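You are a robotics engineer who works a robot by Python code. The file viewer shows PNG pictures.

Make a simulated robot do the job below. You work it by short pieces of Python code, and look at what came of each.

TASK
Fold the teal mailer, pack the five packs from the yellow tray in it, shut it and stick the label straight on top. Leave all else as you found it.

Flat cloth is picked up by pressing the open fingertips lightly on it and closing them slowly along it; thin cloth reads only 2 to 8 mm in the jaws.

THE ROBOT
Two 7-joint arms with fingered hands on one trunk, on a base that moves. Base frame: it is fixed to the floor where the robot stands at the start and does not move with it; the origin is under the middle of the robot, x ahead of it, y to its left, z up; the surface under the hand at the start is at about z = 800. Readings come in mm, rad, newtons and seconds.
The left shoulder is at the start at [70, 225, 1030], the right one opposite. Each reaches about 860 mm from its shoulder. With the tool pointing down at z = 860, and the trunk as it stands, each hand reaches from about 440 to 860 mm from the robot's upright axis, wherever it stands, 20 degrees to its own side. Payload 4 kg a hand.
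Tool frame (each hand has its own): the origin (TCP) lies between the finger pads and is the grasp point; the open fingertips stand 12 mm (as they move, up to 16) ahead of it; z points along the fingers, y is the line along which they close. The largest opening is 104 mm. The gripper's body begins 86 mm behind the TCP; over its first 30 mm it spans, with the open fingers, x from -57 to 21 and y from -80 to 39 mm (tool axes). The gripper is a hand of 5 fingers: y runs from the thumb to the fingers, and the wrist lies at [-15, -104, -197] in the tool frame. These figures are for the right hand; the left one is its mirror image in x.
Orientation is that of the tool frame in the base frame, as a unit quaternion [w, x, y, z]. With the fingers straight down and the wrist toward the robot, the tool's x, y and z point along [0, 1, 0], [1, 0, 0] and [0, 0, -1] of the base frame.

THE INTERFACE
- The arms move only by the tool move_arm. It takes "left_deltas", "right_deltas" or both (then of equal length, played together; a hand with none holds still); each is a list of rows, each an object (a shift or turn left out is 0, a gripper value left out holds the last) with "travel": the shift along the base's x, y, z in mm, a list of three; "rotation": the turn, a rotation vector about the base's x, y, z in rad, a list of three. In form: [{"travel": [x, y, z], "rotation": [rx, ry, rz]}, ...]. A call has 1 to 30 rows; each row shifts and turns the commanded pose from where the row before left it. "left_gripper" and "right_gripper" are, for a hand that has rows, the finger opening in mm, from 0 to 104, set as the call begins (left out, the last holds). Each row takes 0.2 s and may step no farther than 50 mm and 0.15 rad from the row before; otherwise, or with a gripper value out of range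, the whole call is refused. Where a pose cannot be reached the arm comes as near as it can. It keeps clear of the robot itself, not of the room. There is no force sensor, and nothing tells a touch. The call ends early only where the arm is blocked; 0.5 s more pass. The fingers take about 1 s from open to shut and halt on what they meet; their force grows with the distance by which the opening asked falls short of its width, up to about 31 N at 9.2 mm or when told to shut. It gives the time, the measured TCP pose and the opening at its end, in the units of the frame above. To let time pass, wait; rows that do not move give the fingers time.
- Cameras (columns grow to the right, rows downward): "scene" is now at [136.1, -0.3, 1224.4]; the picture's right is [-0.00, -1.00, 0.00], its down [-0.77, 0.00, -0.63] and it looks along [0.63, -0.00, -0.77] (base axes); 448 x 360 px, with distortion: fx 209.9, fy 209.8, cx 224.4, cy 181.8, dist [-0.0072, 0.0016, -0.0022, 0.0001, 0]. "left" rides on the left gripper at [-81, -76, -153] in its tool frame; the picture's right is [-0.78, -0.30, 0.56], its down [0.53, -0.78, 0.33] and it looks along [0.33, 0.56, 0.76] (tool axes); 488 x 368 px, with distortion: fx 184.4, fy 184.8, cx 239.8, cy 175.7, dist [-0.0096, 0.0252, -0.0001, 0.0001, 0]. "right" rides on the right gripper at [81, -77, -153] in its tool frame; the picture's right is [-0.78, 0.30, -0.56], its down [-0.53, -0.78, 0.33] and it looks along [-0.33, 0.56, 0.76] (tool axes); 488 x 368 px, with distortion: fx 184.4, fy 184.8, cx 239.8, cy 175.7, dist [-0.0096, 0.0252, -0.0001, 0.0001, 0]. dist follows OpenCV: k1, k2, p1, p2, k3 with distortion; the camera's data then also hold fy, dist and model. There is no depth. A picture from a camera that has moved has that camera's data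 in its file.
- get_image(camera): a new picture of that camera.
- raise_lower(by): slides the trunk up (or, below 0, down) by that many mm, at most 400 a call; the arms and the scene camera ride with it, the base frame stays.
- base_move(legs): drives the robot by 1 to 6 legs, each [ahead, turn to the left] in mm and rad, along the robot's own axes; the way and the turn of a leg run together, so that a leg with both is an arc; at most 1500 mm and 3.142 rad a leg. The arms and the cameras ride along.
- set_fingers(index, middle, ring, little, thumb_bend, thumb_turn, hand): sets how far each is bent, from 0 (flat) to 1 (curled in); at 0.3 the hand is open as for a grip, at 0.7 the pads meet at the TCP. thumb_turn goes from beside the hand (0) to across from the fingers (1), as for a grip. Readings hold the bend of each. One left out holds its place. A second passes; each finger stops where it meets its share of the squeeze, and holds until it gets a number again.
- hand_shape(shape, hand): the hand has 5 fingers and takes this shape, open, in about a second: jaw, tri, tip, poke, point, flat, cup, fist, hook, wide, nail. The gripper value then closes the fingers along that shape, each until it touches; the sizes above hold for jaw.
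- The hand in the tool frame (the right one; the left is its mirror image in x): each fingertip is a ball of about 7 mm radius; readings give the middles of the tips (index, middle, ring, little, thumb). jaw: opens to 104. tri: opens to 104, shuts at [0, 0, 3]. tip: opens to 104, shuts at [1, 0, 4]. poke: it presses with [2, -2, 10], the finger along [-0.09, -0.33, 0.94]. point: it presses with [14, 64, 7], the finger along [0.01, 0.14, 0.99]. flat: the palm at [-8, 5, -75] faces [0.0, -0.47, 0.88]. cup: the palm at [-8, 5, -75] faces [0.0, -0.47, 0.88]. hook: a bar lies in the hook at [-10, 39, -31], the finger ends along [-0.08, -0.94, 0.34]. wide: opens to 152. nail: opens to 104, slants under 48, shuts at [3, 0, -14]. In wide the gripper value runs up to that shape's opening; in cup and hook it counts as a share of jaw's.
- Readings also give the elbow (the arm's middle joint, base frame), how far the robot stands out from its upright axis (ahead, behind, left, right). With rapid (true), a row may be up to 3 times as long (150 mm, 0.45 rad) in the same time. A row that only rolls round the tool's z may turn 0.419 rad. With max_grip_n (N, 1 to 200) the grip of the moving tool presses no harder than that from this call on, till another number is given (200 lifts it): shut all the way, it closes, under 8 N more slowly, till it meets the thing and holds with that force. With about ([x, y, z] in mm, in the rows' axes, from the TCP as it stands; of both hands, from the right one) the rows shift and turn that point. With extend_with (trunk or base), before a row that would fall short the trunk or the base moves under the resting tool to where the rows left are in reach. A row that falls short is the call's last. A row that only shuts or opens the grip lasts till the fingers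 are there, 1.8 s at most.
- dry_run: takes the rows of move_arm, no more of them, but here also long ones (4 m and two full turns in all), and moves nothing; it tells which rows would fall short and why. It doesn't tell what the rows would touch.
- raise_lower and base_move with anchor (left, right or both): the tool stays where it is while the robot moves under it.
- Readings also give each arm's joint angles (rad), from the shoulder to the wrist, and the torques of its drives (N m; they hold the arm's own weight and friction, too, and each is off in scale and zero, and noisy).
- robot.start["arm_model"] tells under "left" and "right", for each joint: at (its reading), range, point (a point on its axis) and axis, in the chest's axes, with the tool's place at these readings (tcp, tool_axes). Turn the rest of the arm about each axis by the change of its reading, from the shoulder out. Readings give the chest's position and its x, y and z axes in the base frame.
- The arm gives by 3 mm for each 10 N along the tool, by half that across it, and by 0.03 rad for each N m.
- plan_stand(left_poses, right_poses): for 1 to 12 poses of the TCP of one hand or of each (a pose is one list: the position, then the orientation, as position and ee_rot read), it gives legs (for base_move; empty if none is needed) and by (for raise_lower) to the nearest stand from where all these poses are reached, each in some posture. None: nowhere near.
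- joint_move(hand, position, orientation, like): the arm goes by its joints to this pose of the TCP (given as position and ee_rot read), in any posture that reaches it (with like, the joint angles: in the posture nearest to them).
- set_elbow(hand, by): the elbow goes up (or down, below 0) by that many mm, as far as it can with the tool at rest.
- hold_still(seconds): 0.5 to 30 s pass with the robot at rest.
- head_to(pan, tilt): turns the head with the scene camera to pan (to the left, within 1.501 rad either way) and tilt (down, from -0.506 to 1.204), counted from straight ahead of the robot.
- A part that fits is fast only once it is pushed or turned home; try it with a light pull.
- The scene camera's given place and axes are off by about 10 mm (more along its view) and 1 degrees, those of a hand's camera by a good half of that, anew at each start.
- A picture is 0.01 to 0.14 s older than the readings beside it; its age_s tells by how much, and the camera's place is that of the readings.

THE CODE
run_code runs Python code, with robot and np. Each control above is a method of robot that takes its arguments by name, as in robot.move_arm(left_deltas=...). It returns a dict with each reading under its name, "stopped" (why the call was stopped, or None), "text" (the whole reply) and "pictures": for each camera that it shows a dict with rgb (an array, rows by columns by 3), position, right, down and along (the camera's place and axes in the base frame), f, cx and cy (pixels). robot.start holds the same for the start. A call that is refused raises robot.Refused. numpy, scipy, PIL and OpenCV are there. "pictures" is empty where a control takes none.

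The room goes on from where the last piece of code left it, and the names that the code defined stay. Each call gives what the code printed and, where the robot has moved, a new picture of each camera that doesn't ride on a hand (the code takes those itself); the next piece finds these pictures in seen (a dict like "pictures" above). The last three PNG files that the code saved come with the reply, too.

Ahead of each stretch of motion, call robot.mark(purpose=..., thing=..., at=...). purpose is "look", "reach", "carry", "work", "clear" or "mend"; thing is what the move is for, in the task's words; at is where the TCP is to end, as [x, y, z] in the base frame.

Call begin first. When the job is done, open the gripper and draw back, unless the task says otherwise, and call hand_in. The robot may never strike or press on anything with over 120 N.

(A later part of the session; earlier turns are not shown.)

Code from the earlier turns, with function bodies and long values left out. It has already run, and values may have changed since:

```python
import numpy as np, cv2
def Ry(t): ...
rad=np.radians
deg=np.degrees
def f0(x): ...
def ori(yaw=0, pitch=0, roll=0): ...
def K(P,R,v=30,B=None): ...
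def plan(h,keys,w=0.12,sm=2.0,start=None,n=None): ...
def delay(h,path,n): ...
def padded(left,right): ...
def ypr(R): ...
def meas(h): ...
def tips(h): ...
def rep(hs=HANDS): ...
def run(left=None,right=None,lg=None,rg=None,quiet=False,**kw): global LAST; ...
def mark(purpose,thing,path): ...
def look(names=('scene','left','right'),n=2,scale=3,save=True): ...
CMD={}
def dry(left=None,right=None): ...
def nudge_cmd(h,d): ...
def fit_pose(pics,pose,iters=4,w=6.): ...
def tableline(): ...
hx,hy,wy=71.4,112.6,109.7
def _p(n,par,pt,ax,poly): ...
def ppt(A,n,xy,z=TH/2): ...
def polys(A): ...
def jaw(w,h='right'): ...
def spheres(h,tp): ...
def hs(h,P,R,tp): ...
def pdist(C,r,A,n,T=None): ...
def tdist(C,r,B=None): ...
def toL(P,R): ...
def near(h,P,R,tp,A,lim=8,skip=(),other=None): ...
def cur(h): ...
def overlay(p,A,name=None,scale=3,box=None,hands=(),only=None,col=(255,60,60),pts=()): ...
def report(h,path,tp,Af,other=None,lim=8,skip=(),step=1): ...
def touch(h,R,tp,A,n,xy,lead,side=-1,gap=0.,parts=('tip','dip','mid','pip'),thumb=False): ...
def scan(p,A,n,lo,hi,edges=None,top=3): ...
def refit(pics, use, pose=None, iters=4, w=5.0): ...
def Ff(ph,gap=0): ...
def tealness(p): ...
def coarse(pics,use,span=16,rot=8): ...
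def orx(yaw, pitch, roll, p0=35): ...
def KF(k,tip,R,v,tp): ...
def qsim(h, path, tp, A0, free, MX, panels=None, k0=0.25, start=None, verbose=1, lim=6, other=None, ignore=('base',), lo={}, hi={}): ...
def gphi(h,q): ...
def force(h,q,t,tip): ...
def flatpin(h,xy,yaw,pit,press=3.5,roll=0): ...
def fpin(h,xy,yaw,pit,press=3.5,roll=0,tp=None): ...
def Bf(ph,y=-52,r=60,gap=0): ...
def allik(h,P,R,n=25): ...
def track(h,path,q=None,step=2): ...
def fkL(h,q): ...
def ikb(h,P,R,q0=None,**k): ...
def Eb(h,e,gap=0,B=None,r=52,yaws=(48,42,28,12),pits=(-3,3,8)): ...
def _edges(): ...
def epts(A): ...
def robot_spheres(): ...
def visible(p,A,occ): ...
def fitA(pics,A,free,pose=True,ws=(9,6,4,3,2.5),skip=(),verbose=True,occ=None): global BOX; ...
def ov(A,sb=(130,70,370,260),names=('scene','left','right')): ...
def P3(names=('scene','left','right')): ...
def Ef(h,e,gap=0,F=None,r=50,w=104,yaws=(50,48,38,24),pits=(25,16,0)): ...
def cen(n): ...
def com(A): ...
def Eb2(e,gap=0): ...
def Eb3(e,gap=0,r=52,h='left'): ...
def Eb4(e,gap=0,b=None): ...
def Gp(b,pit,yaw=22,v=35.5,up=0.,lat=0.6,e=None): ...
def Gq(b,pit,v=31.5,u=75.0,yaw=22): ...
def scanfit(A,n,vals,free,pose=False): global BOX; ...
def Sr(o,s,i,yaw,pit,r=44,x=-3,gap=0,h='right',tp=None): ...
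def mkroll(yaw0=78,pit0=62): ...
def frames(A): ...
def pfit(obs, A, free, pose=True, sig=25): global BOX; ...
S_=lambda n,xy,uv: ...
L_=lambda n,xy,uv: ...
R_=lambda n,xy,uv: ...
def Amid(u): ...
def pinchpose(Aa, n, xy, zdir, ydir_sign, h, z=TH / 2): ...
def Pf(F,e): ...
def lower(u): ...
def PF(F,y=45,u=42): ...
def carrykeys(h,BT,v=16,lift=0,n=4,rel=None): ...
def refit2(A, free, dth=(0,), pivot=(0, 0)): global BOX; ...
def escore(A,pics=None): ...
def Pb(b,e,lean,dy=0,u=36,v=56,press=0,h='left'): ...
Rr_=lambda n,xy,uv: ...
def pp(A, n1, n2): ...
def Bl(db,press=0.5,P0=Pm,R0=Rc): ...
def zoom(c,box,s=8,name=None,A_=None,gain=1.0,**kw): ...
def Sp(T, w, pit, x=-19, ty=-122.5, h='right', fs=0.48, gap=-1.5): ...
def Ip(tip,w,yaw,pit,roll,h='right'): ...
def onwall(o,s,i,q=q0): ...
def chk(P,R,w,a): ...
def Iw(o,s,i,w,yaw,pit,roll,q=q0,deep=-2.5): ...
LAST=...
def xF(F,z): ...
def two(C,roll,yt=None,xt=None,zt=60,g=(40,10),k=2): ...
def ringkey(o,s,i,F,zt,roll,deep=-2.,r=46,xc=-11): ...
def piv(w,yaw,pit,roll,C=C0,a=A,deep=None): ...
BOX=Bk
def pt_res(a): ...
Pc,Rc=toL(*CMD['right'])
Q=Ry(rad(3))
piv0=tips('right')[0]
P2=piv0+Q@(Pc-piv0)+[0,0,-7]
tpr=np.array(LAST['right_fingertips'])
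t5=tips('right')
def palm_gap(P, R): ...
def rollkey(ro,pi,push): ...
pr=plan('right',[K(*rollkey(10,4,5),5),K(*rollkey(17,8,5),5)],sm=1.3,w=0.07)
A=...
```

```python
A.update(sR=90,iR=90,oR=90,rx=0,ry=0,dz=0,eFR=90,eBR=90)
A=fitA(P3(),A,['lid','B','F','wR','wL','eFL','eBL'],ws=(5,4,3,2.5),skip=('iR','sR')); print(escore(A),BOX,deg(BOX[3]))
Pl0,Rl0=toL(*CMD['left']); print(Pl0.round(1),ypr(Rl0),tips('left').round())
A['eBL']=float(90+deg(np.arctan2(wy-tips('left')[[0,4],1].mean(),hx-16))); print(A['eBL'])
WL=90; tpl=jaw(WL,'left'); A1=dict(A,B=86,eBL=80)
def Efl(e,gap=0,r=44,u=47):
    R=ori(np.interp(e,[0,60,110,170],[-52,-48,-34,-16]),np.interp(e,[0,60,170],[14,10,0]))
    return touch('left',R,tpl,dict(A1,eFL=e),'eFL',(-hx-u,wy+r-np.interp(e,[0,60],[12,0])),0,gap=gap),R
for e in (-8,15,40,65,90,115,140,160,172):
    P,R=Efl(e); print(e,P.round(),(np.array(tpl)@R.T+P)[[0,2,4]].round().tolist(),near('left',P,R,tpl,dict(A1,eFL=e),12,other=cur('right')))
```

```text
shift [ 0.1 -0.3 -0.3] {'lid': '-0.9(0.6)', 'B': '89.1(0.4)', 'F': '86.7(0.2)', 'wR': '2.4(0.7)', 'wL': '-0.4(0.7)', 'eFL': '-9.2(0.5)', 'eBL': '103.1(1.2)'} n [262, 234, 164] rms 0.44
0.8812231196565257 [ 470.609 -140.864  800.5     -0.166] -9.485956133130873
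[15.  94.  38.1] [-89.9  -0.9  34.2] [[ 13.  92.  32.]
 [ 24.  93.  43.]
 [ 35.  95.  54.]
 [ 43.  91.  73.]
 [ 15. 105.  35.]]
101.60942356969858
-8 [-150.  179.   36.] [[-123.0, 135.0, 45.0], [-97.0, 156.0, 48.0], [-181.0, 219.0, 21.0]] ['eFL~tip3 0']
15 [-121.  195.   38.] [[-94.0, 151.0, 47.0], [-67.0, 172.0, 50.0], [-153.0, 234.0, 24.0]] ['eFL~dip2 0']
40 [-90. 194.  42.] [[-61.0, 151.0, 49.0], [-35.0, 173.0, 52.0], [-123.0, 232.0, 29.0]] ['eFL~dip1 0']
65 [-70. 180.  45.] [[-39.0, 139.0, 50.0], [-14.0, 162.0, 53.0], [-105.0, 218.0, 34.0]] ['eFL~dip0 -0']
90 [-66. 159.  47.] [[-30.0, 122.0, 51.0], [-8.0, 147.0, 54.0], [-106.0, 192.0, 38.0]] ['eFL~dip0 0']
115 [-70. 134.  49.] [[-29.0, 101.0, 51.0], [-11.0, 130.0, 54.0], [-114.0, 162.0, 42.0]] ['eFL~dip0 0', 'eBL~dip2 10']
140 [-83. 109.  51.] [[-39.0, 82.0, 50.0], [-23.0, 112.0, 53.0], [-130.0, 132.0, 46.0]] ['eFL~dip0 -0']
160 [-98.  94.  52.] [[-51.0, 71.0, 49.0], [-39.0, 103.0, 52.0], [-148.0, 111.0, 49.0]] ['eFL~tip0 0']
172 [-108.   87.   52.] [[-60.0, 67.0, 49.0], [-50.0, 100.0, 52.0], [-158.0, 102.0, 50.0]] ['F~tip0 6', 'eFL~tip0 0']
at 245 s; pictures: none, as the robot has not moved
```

```python
up=-Rl0[:,2]
Pa,Ra=Efl(-9,gap=8)
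kl=[K(Pl0+up*4,Rl0,4),K(Pl0+up*72,Rl0,30),K((-95,135,112),Ry(-rad(14))@ori(-70,8),42),K(Pa+[-2,0,52],Ra,40),K(Pa+[0,0,6],Ra,26)]
pa=plan('left',kl,sm=1.6,w=0.13)
ks=[K(*Efl(e),v) for e,v in ((-5,14),(15,22),(40,22),(65,22),(90,22),(115,20),(140,18),(158,13),(168,7))]
pb=plan('left',ks,sm=1.5,w=0.12,start=pa[-1])
for P,R in pa:
    Pl,Rl=toL(P,R); print(Pl.round(),near('left',Pl,Rl,tpl,dict(A1,eBL=90),10,other=cur('right')))
res,mx=qsim('left',pb,tpl,A1,['eFL','eBL'],dict(eFL=0,eBL=152),start=pa[-1],lim=8,other=cur('right'),lo={'eFL':-15})
print(mx); dry(left=pa+pb)
```

```text
[14. 94. 39.] []
[ 8. 94. 48.] []
[-6. 93. 68.] []
[-22.  94.  90.] []
[-39. 101. 100.] []
[-56. 111. 104.] []
[-73. 122. 107.] []
[-91. 133. 110.] []
[-111.  145.  106.] []
[-132.  158.   98.] []
[-152.  171.   89.] []
[-160.  176.   71.] []
[-160.  177.   49.] []
[-159.  177.   41.] ['eFL~tip3 9']
0 [-155.  178.   40.] {'eFL': -9, 'eBL': 75} ['eFL~tip3 5']
1 [-143.  183.   37.] {'eFL': -5, 'eBL': 74} ['eFL~dip2 -0']
2 [-126.  191.   38.] {'eFL': 12, 'eBL': 74} ['eFL~dip2 -0']
3 [-106.  194.   40.] {'eFL': 27, 'eBL': 74} ['eFL~tip2 -0']
4 [-87. 190.  42.] {'eFL': 45, 'eBL': 73} ['eFL~dip1 -0']
5 [-72. 178.  45.] {'eFL': 66, 'eBL': 73} ['eFL~dip0 -0']
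6 [-67. 161.  47.] {'eFL': 88, 'eBL': 73} ['eFL~dip0 -0']
7 [-69. 142.  49.] {'eFL': 107, 'eBL': 72} ['eFL~dip0 -0']
8 [-74. 126.  50.] {'eFL': 124, 'eBL': 72} ['eFL~dip0 -0']
9 [-82. 112.  51.] {'eFL': 138, 'eBL': 72} ['eFL~dip0 -0']
10 [-91. 101.  51.] {'eFL': 150, 'eBL': 72} ['eFL~dip0 -0']
11 [-98.  94.  52.] {'eFL': 159, 'eBL': 72} ['eFL~tip0 -0']
12 [-103.   90.   52.] {'eFL': 166, 'eBL': 72} ['eFL~tip0 -0']
13 [-105.   89.   52.] {'eFL': 168, 'eBL': 71} ['eFL~tip0 -0']
{'eFL': 168, 'eBL': 152}
dry 28 rows: every row is in reach
at 245 s; pictures: scene
```

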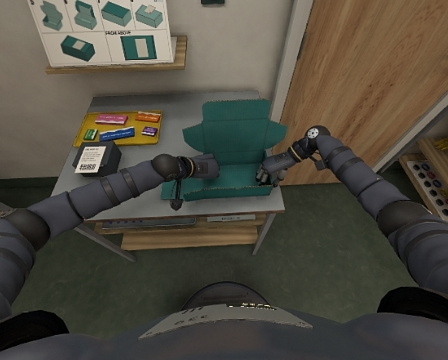

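```python
Pc,Rc=CMD['right']
pr=plan('right',[(Pc+[0,0,-2.5],Rc,1.5)],sm=1.2)
mark('reach','teal mailer: left front ear',pa)
run(pa,pr,lg=WL,max_grip_n=200); print(tips('right').round(1))
print([l for l in LAST['text'].split('\n') if not l.startswith(('left_','right_'))][:3])
look(n=2)
A.update(B=86,eBL=80)
A=fitA(P3(),A,['lid','B','F','wR','wL','eFL','eBL'],skip=('iR','sR')); print(escore(A)); ov(A)
```

```text
t 249.2 stopped: None
  left at [-159.1  175.9   39.4] ypr [-52.  14.   0.] err [ 0.1 -0.7 -1.9] rot [ 0.     0.    -0.001] w 89.5
    q [0.19, 0.976, -0.927, 2.129, 0.595, -0.52, 0.14] tq [8.88, 8.4, 5.69, 6.32, -0.15, 1.01, -0.12] elbow [-419.  544.  271.]
  right at [ -46.9 -112.5   17.1] ypr [90.6  8.1 15.2] err [3.4 1.  6. ] rot [ 0.002 -0.032  0.008] w 7.7
    q [0.639, 0.524, -0.709, 1.129, 1.6, -1.459, -1.271] tq [12.48, 4.77, 1.43, 1.87, 0.24, -0.4, 0.68] elbow [-279. -319.  239.]
[[ -53.7 -102.5   15.8]
 [ -36.  -101.7   14.8]
 [ -20.1 -101.3   12.5]
 [  -2.4 -102.2   19.6]
 [ -48.4 -120.    14.1]]
['time: 249.2', "left joints allow a turn about the tool's z of: [4.538, -1.92]", "right joints allow a turn about the tool's z of: [4.189, -1.047]"]
shift [ 3.9 -3.  -1.7] {'lid': '0.6(0.9)', 'B': '88.2(0.7)', 'F': '85.8(0.2)', 'wR': '2.4(1.0)', 'wL': '4.9(0.9)', 'eFL': '-12.7(0.7)', 'eBL': '80.8(1.1)'} n [325, 166, 191] rms 0.56
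0.8114648762995464
at 249 s; pictures: scene, scene.png, left.png, right.png
```

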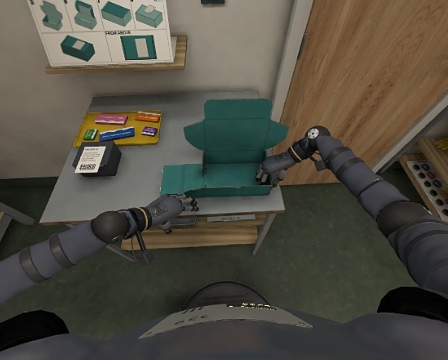

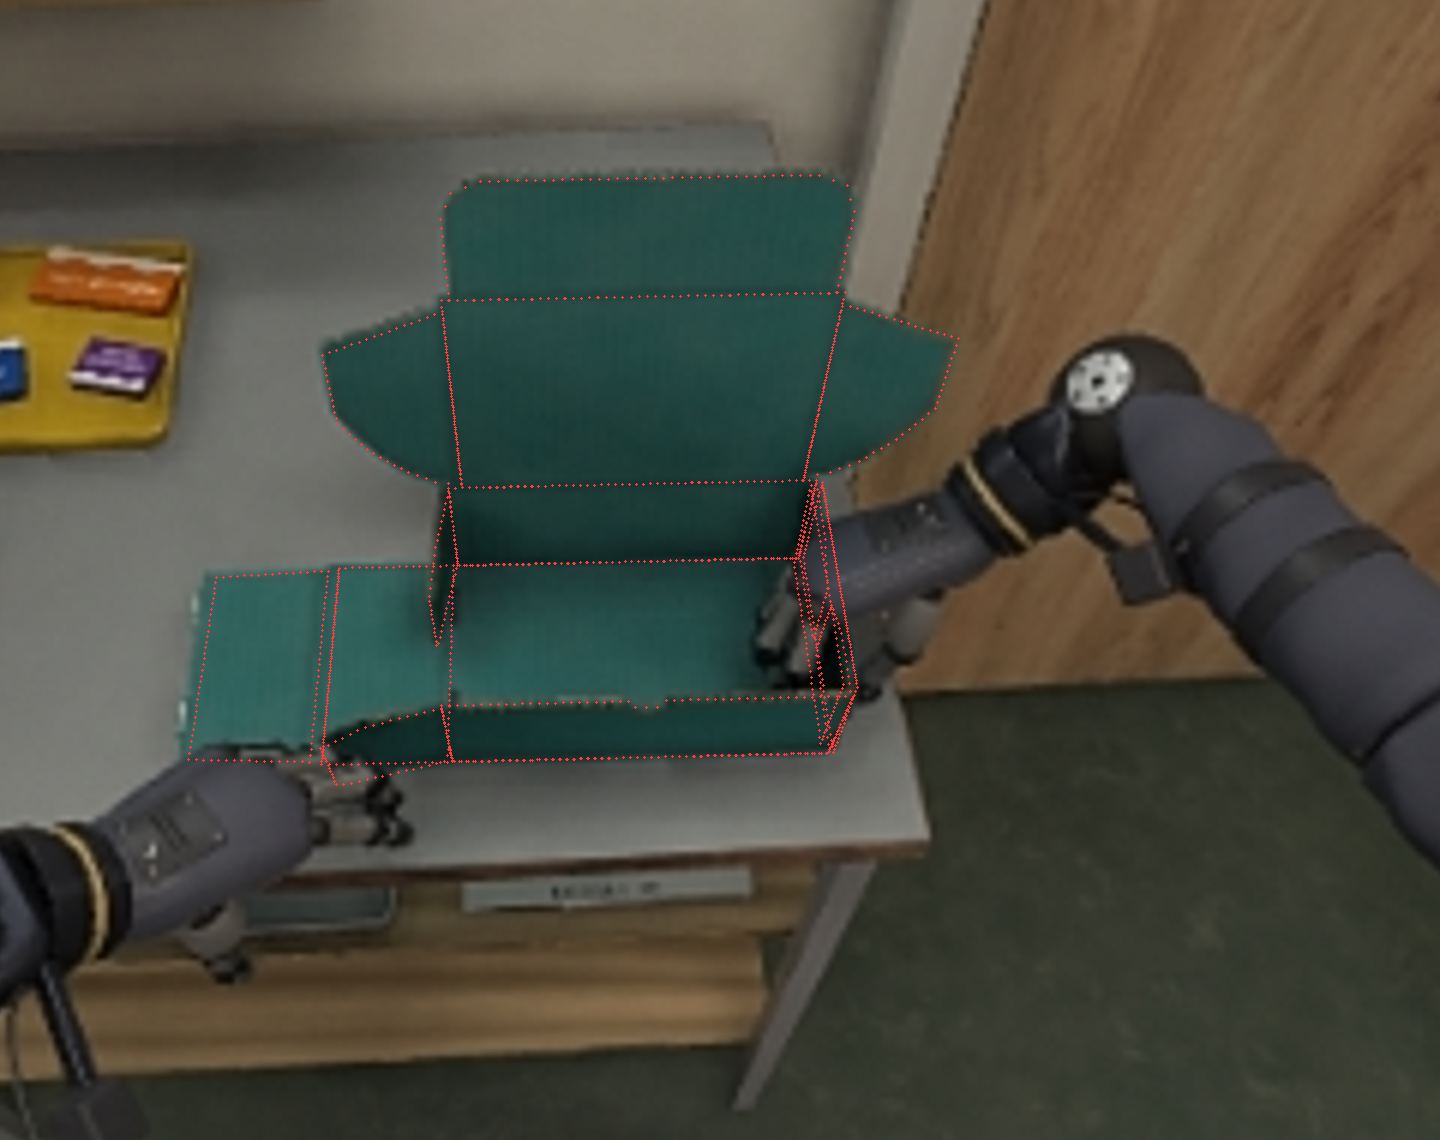

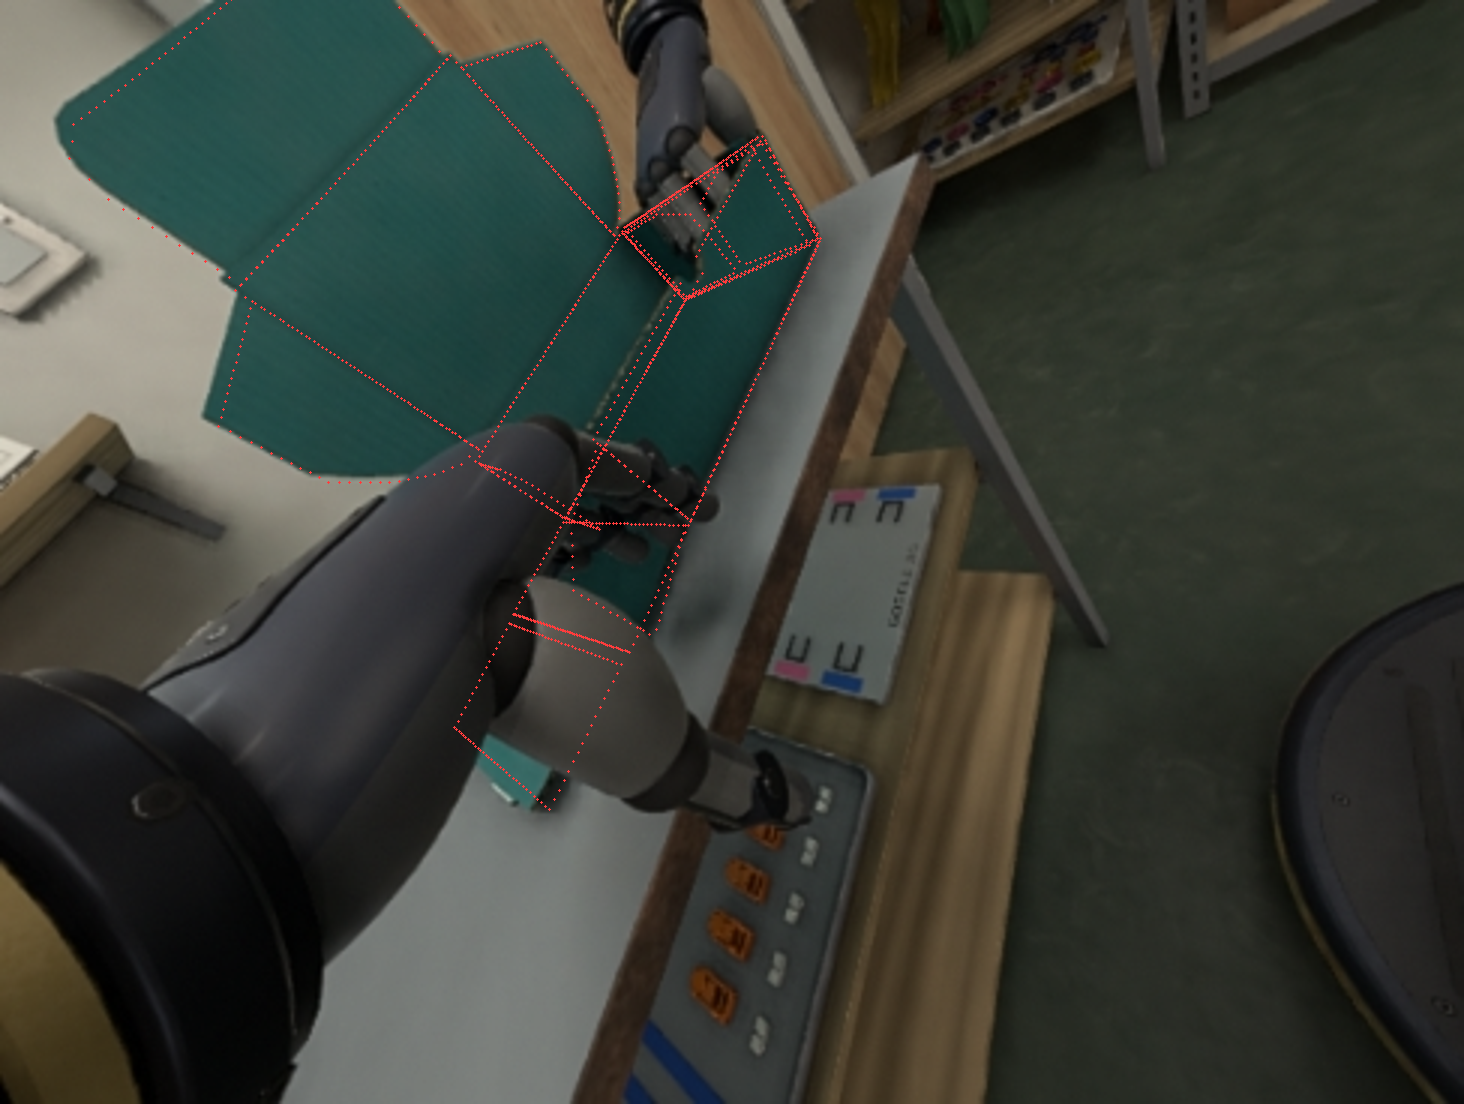

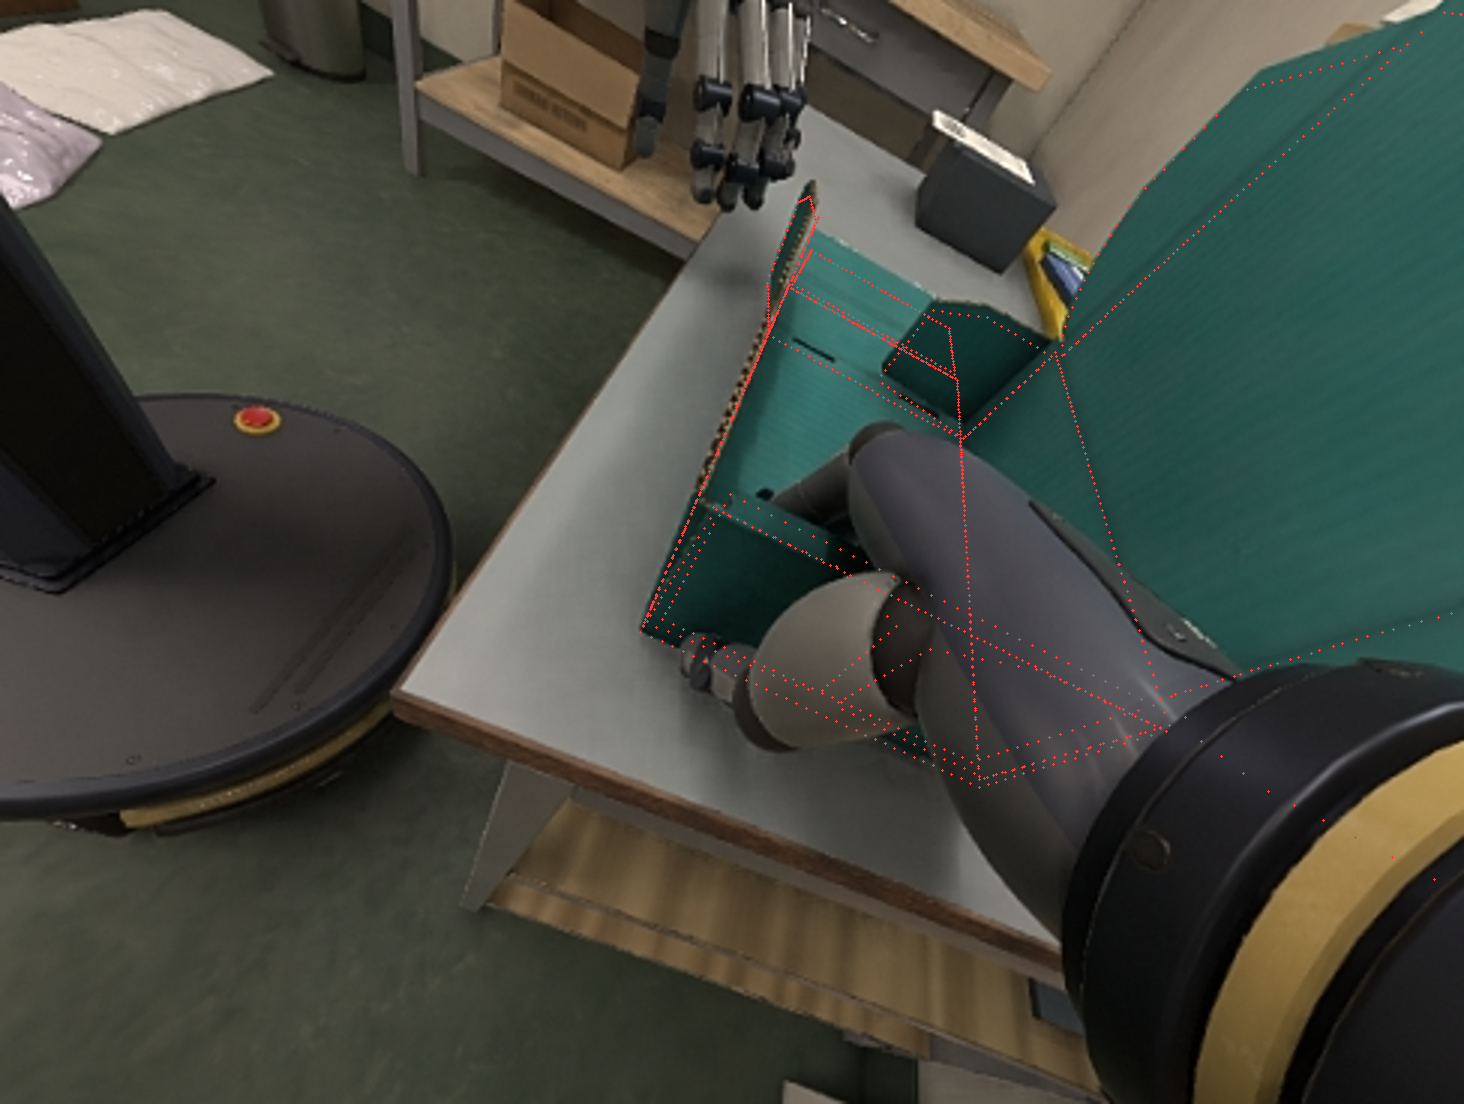

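```python
A.update(rx=2,dz=4,wL=0,eFL=-9,B=86.5)
for _ in range(2): A=fitA(P3(),A,['lid','B','F','wR','wL','eFL','eBL','rx','ry','dz','oL'],skip=('iR','sR')); print(escore(A))
ov(A); print(tips('right').round(1))
```

```text
shift [-1.9  2.5  0.9] {'lid': '-0.5(0.6)', 'B': '88.9(0.5)', 'F': '87.0(0.3)', 'wR': '3.0(0.9)', 'wL': '0.6(0.7)', 'eFL': '-9.5(0.6)', 'eBL': '82.7(0.9)', 'rx': '1.2(0.1)', 'ry': '-0.2(0.1)', 'dz': '3.0(0.2)', 'oL': '2.2(0.3)'} n [334, 186, 214] rms 0.45
0.9333933855395521
shift [-0.1 -0.   0. ] {'lid': '-0.4(0.6)', 'B': '88.8(0.5)', 'F': '87.0(0.3)', 'wR': '3.1(0.9)', 'wL': '0.5(0.7)', 'eFL': '-9.5(0.6)', 'eBL': '82.8(0.9)', 'rx': '1.2(0.1)', 'ry': '-0.2(0.1)', 'dz': '3.0(0.2)', 'oL': '2.2(0.3)'} n [331, 189, 210] rms 0.45
0.9332127526594688
[[ -54.2 -102.8   15.8]
 [ -36.6 -101.8   14.8]
 [ -20.6 -101.2   12.5]
 [  -2.9 -101.9   19.6]
 [ -48.6 -120.3   14.1]]
at 249 s; pictures: scene.png, left.png, right.png
```

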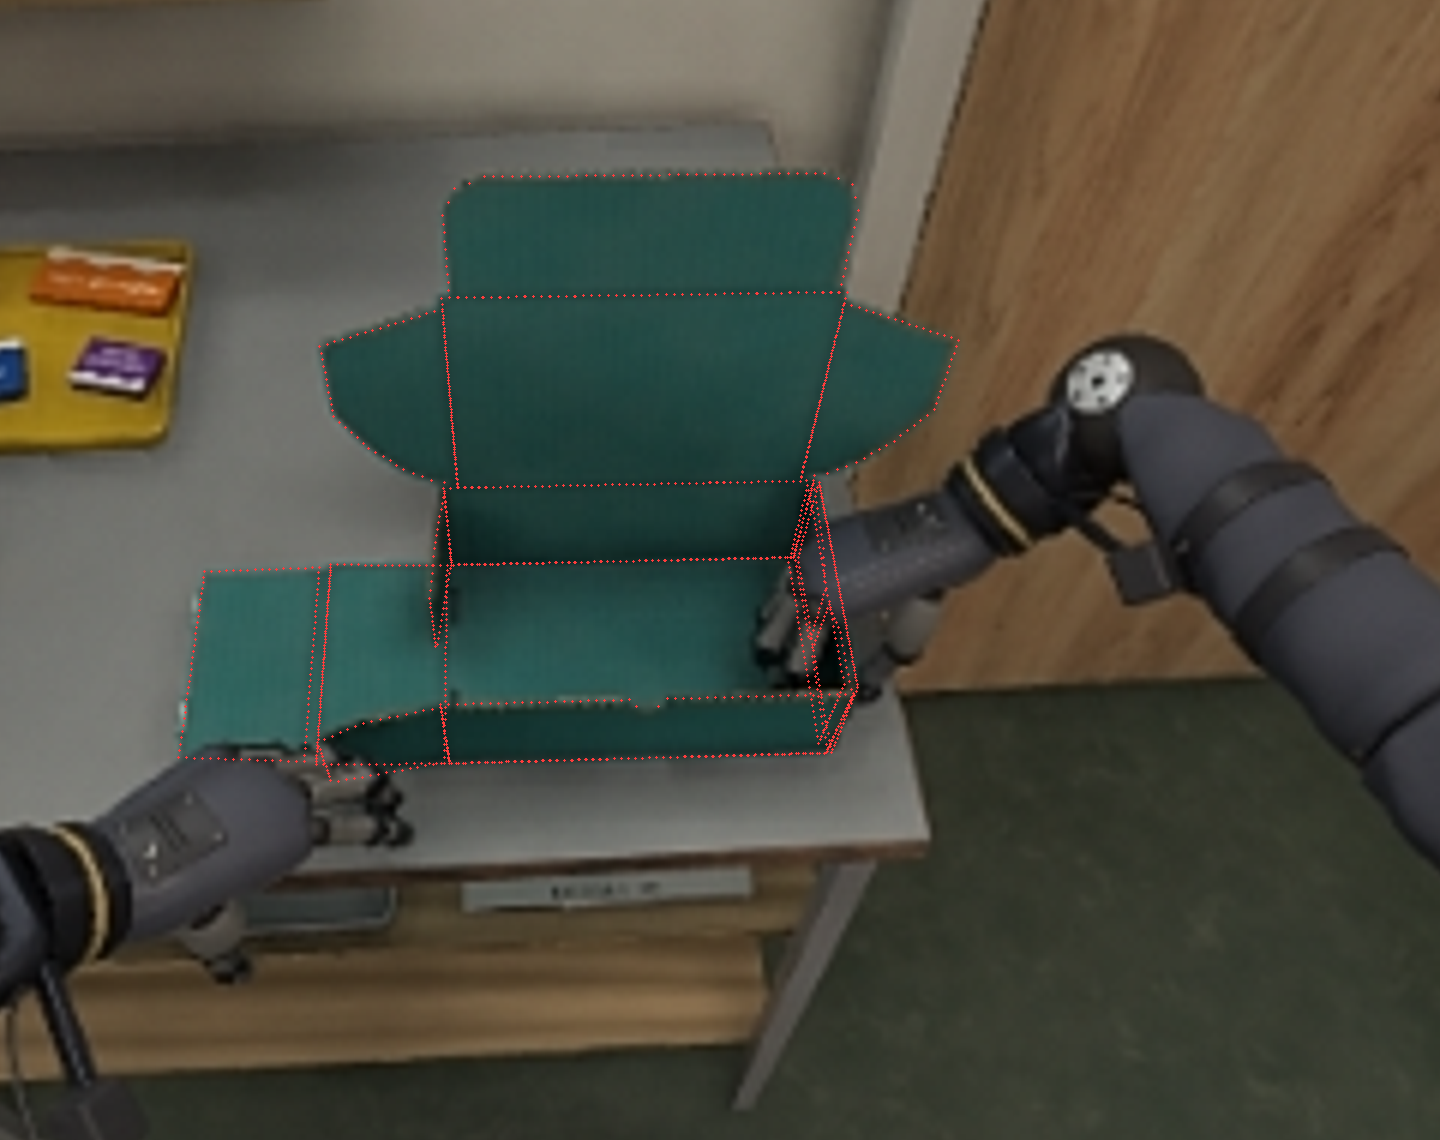

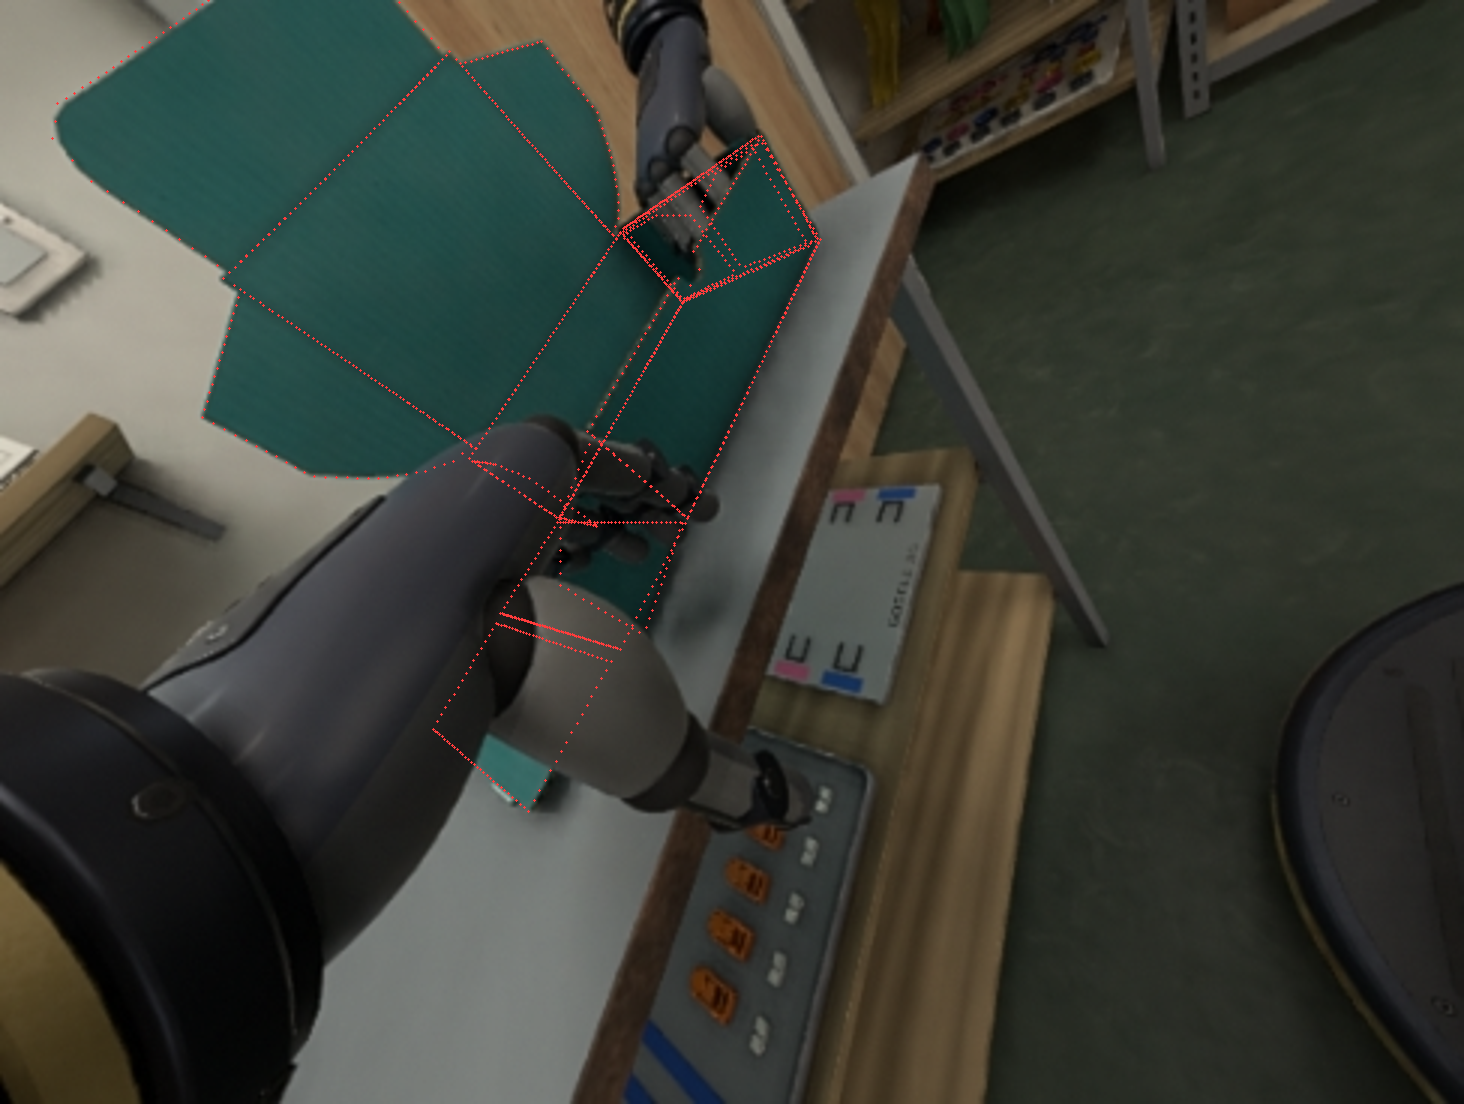

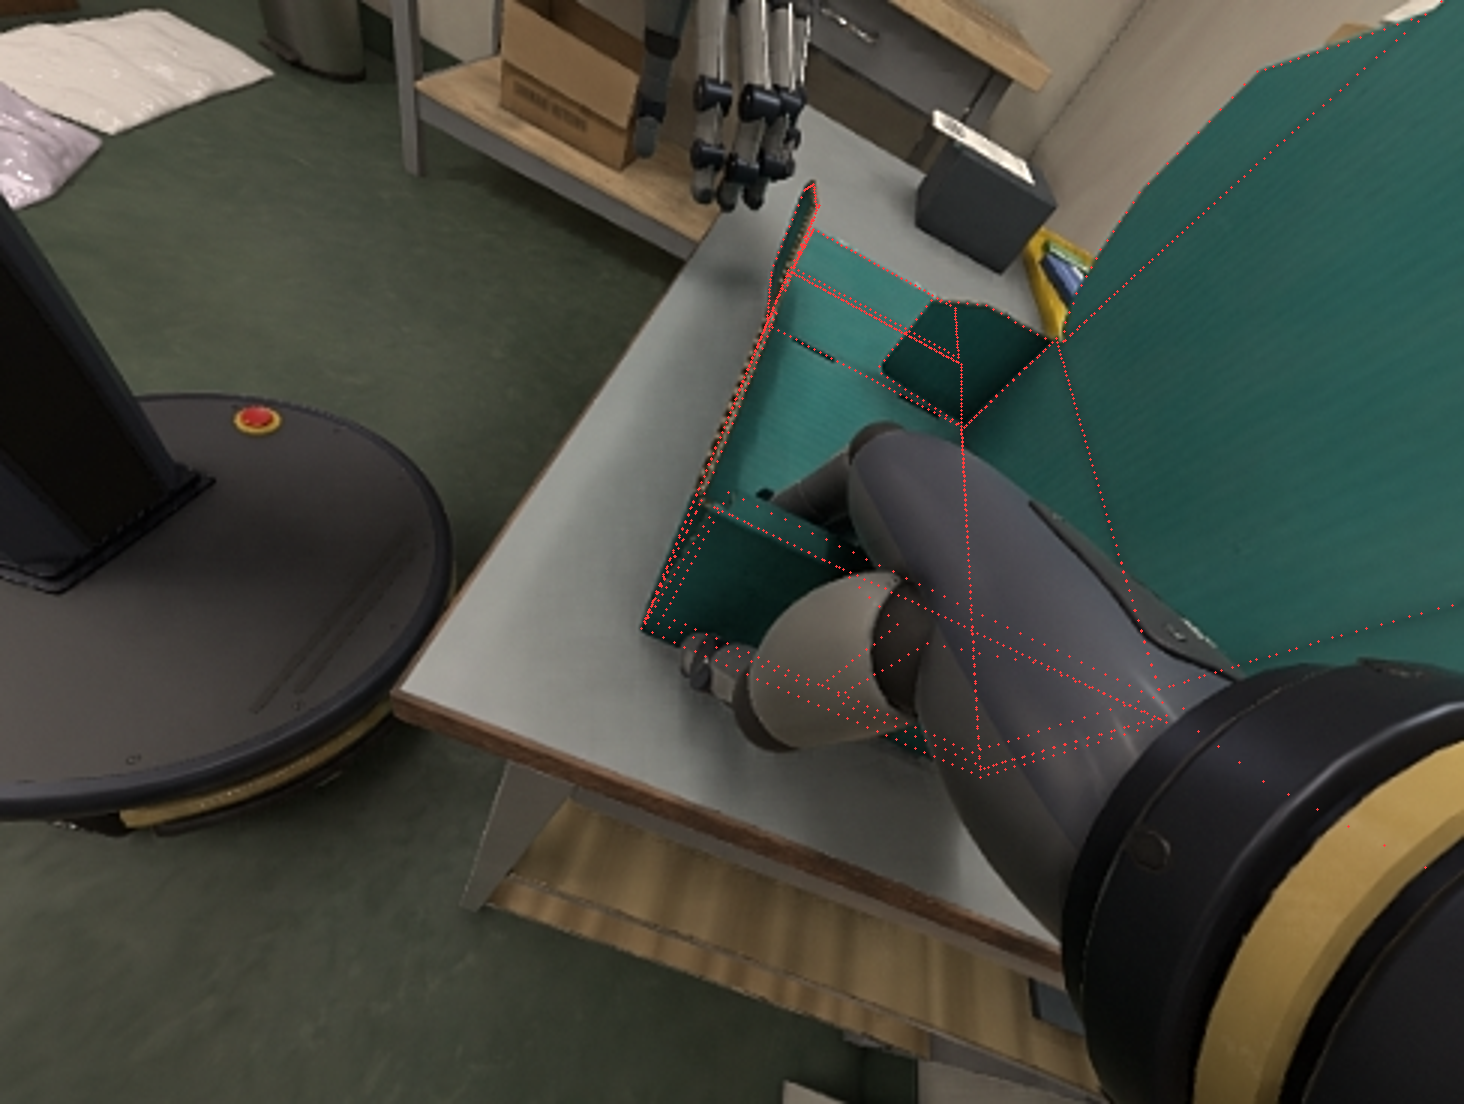

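```python
A1=dict(A)
ks=[K(*Efl(e),v) for e,v in ((-6,14),(15,22),(40,22),(65,22),(90,22),(115,20),(140,18),(158,13),(169,7))]
pb=plan('left',ks,sm=1.5,w=0.12)
kb=[K(*Efl(e),v) for e,v in ((150,18),(120,26),(95,26))]+[K(*Efl(80,gap=6),22)]
pc=plan('left',kb,sm=1.5,w=0.14,start=pb[-1])
res,mx=qsim('left',pb+pc,tpl,A1,['eFL','eBL'],dict(eFL=0,eBL=175),lim=6,other=cur('right'),lo={'eFL':-15},verbose=2)
if dry(left=pb+pc):
    mark('work','teal mailer: fold the left front ear in',pb)
    run(left=pb+pc); rep(('right',))
    look(n=2)
    A.update(eFL=86)
    A=fitA(P3(),A,['lid','B','F','wR','wL','eFL','eBL','rx','ry','dz','oL'],skip=('iR','sR')); print(escore(A)); ov(A)
```

```text
0 [-159.  176.   41.] {'eFL': -9, 'eBL': 83} []
2 [-129.  189.   44.] {'eFL': 10, 'eBL': 82} ['eFL~dip2 -0']
4 [-88. 189.  48.] {'eFL': 43, 'eBL': 81} ['eFL~dip1 -0']
6 [-67. 160.  52.] {'eFL': 87, 'eBL': 81} ['eFL~dip0 -0']
8 [-75. 124.  54.] {'eFL': 124, 'eBL': 80} ['eFL~dip0 -0']
10 [-91. 100.  56.] {'eFL': 150, 'eBL': 80} ['eFL~dip0 -0']
12 [-104.   89.   56.] {'eFL': 167, 'eBL': 79} ['eFL~tip0 -0']
14 [-101.   91.   56.] {'eFL': 163, 'eBL': 79} ['eFL~tip0 -0']
16 [-76. 123.  54.] {'eFL': 126, 'eBL': 79} ['eFL~dip0 -0']
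18 [-67. 165.  52.] {'eFL': 81, 'eBL': 78} ['eFL~dip0 0']
19 [-68. 173.  52.] {'eFL': 81, 'eBL': 78} []
dry 20 rows: every row is in reach
t 254.3 stopped: None
  left at [-68.3 171.3  50.5] ypr [-42.5   8.2   0. ] err [-0.5 -1.4 -1.1] rot [-0.    -0.001 -0.001] w 89.8
    q [0.452, 0.799, -0.946, 1.941, 0.668, -0.773, 0.213] tq [12.99, 6.34, 6.93, 5.9, -0.27, 1.0, -0.09] elbow [-361.  501.  253.]
t 254.3 stopped: None
  right at [ -48.6 -112.    15.6] ypr [90.7  8.3 16.4] err [2.  1.8 4.5] rot [ 0.005 -0.01  -0.005] w 6.8
    q [0.642, 0.518, -0.707, 1.112, 1.607, -1.468, -1.258] tq [13.63, 3.38, 1.4, 3.66, 0.38, -0.05, -0.22] elbow [-277. -324.  237.]
shift [-0.2  7.4 -2.9] {'lid': '-23.6(2.3)', 'B': '104.5(1.3)', 'F': '83.6(0.7)', 'wR': '16.1(5.6)', 'wL': '0.8(9.4)', 'eFL': '60.2(1.6)', 'eBL': '73.4(1.9)', 'rx': '5.3(0.3)', 'ry': '4.9(0.3)', 'dz': '12.7(0.4)', 'oL': '-13.1(1.6)'} n [144, 68, 50] rms 0.68
0.3854627212108558
at 254 s; pictures: scene, scene.png, left.png, right.png
```

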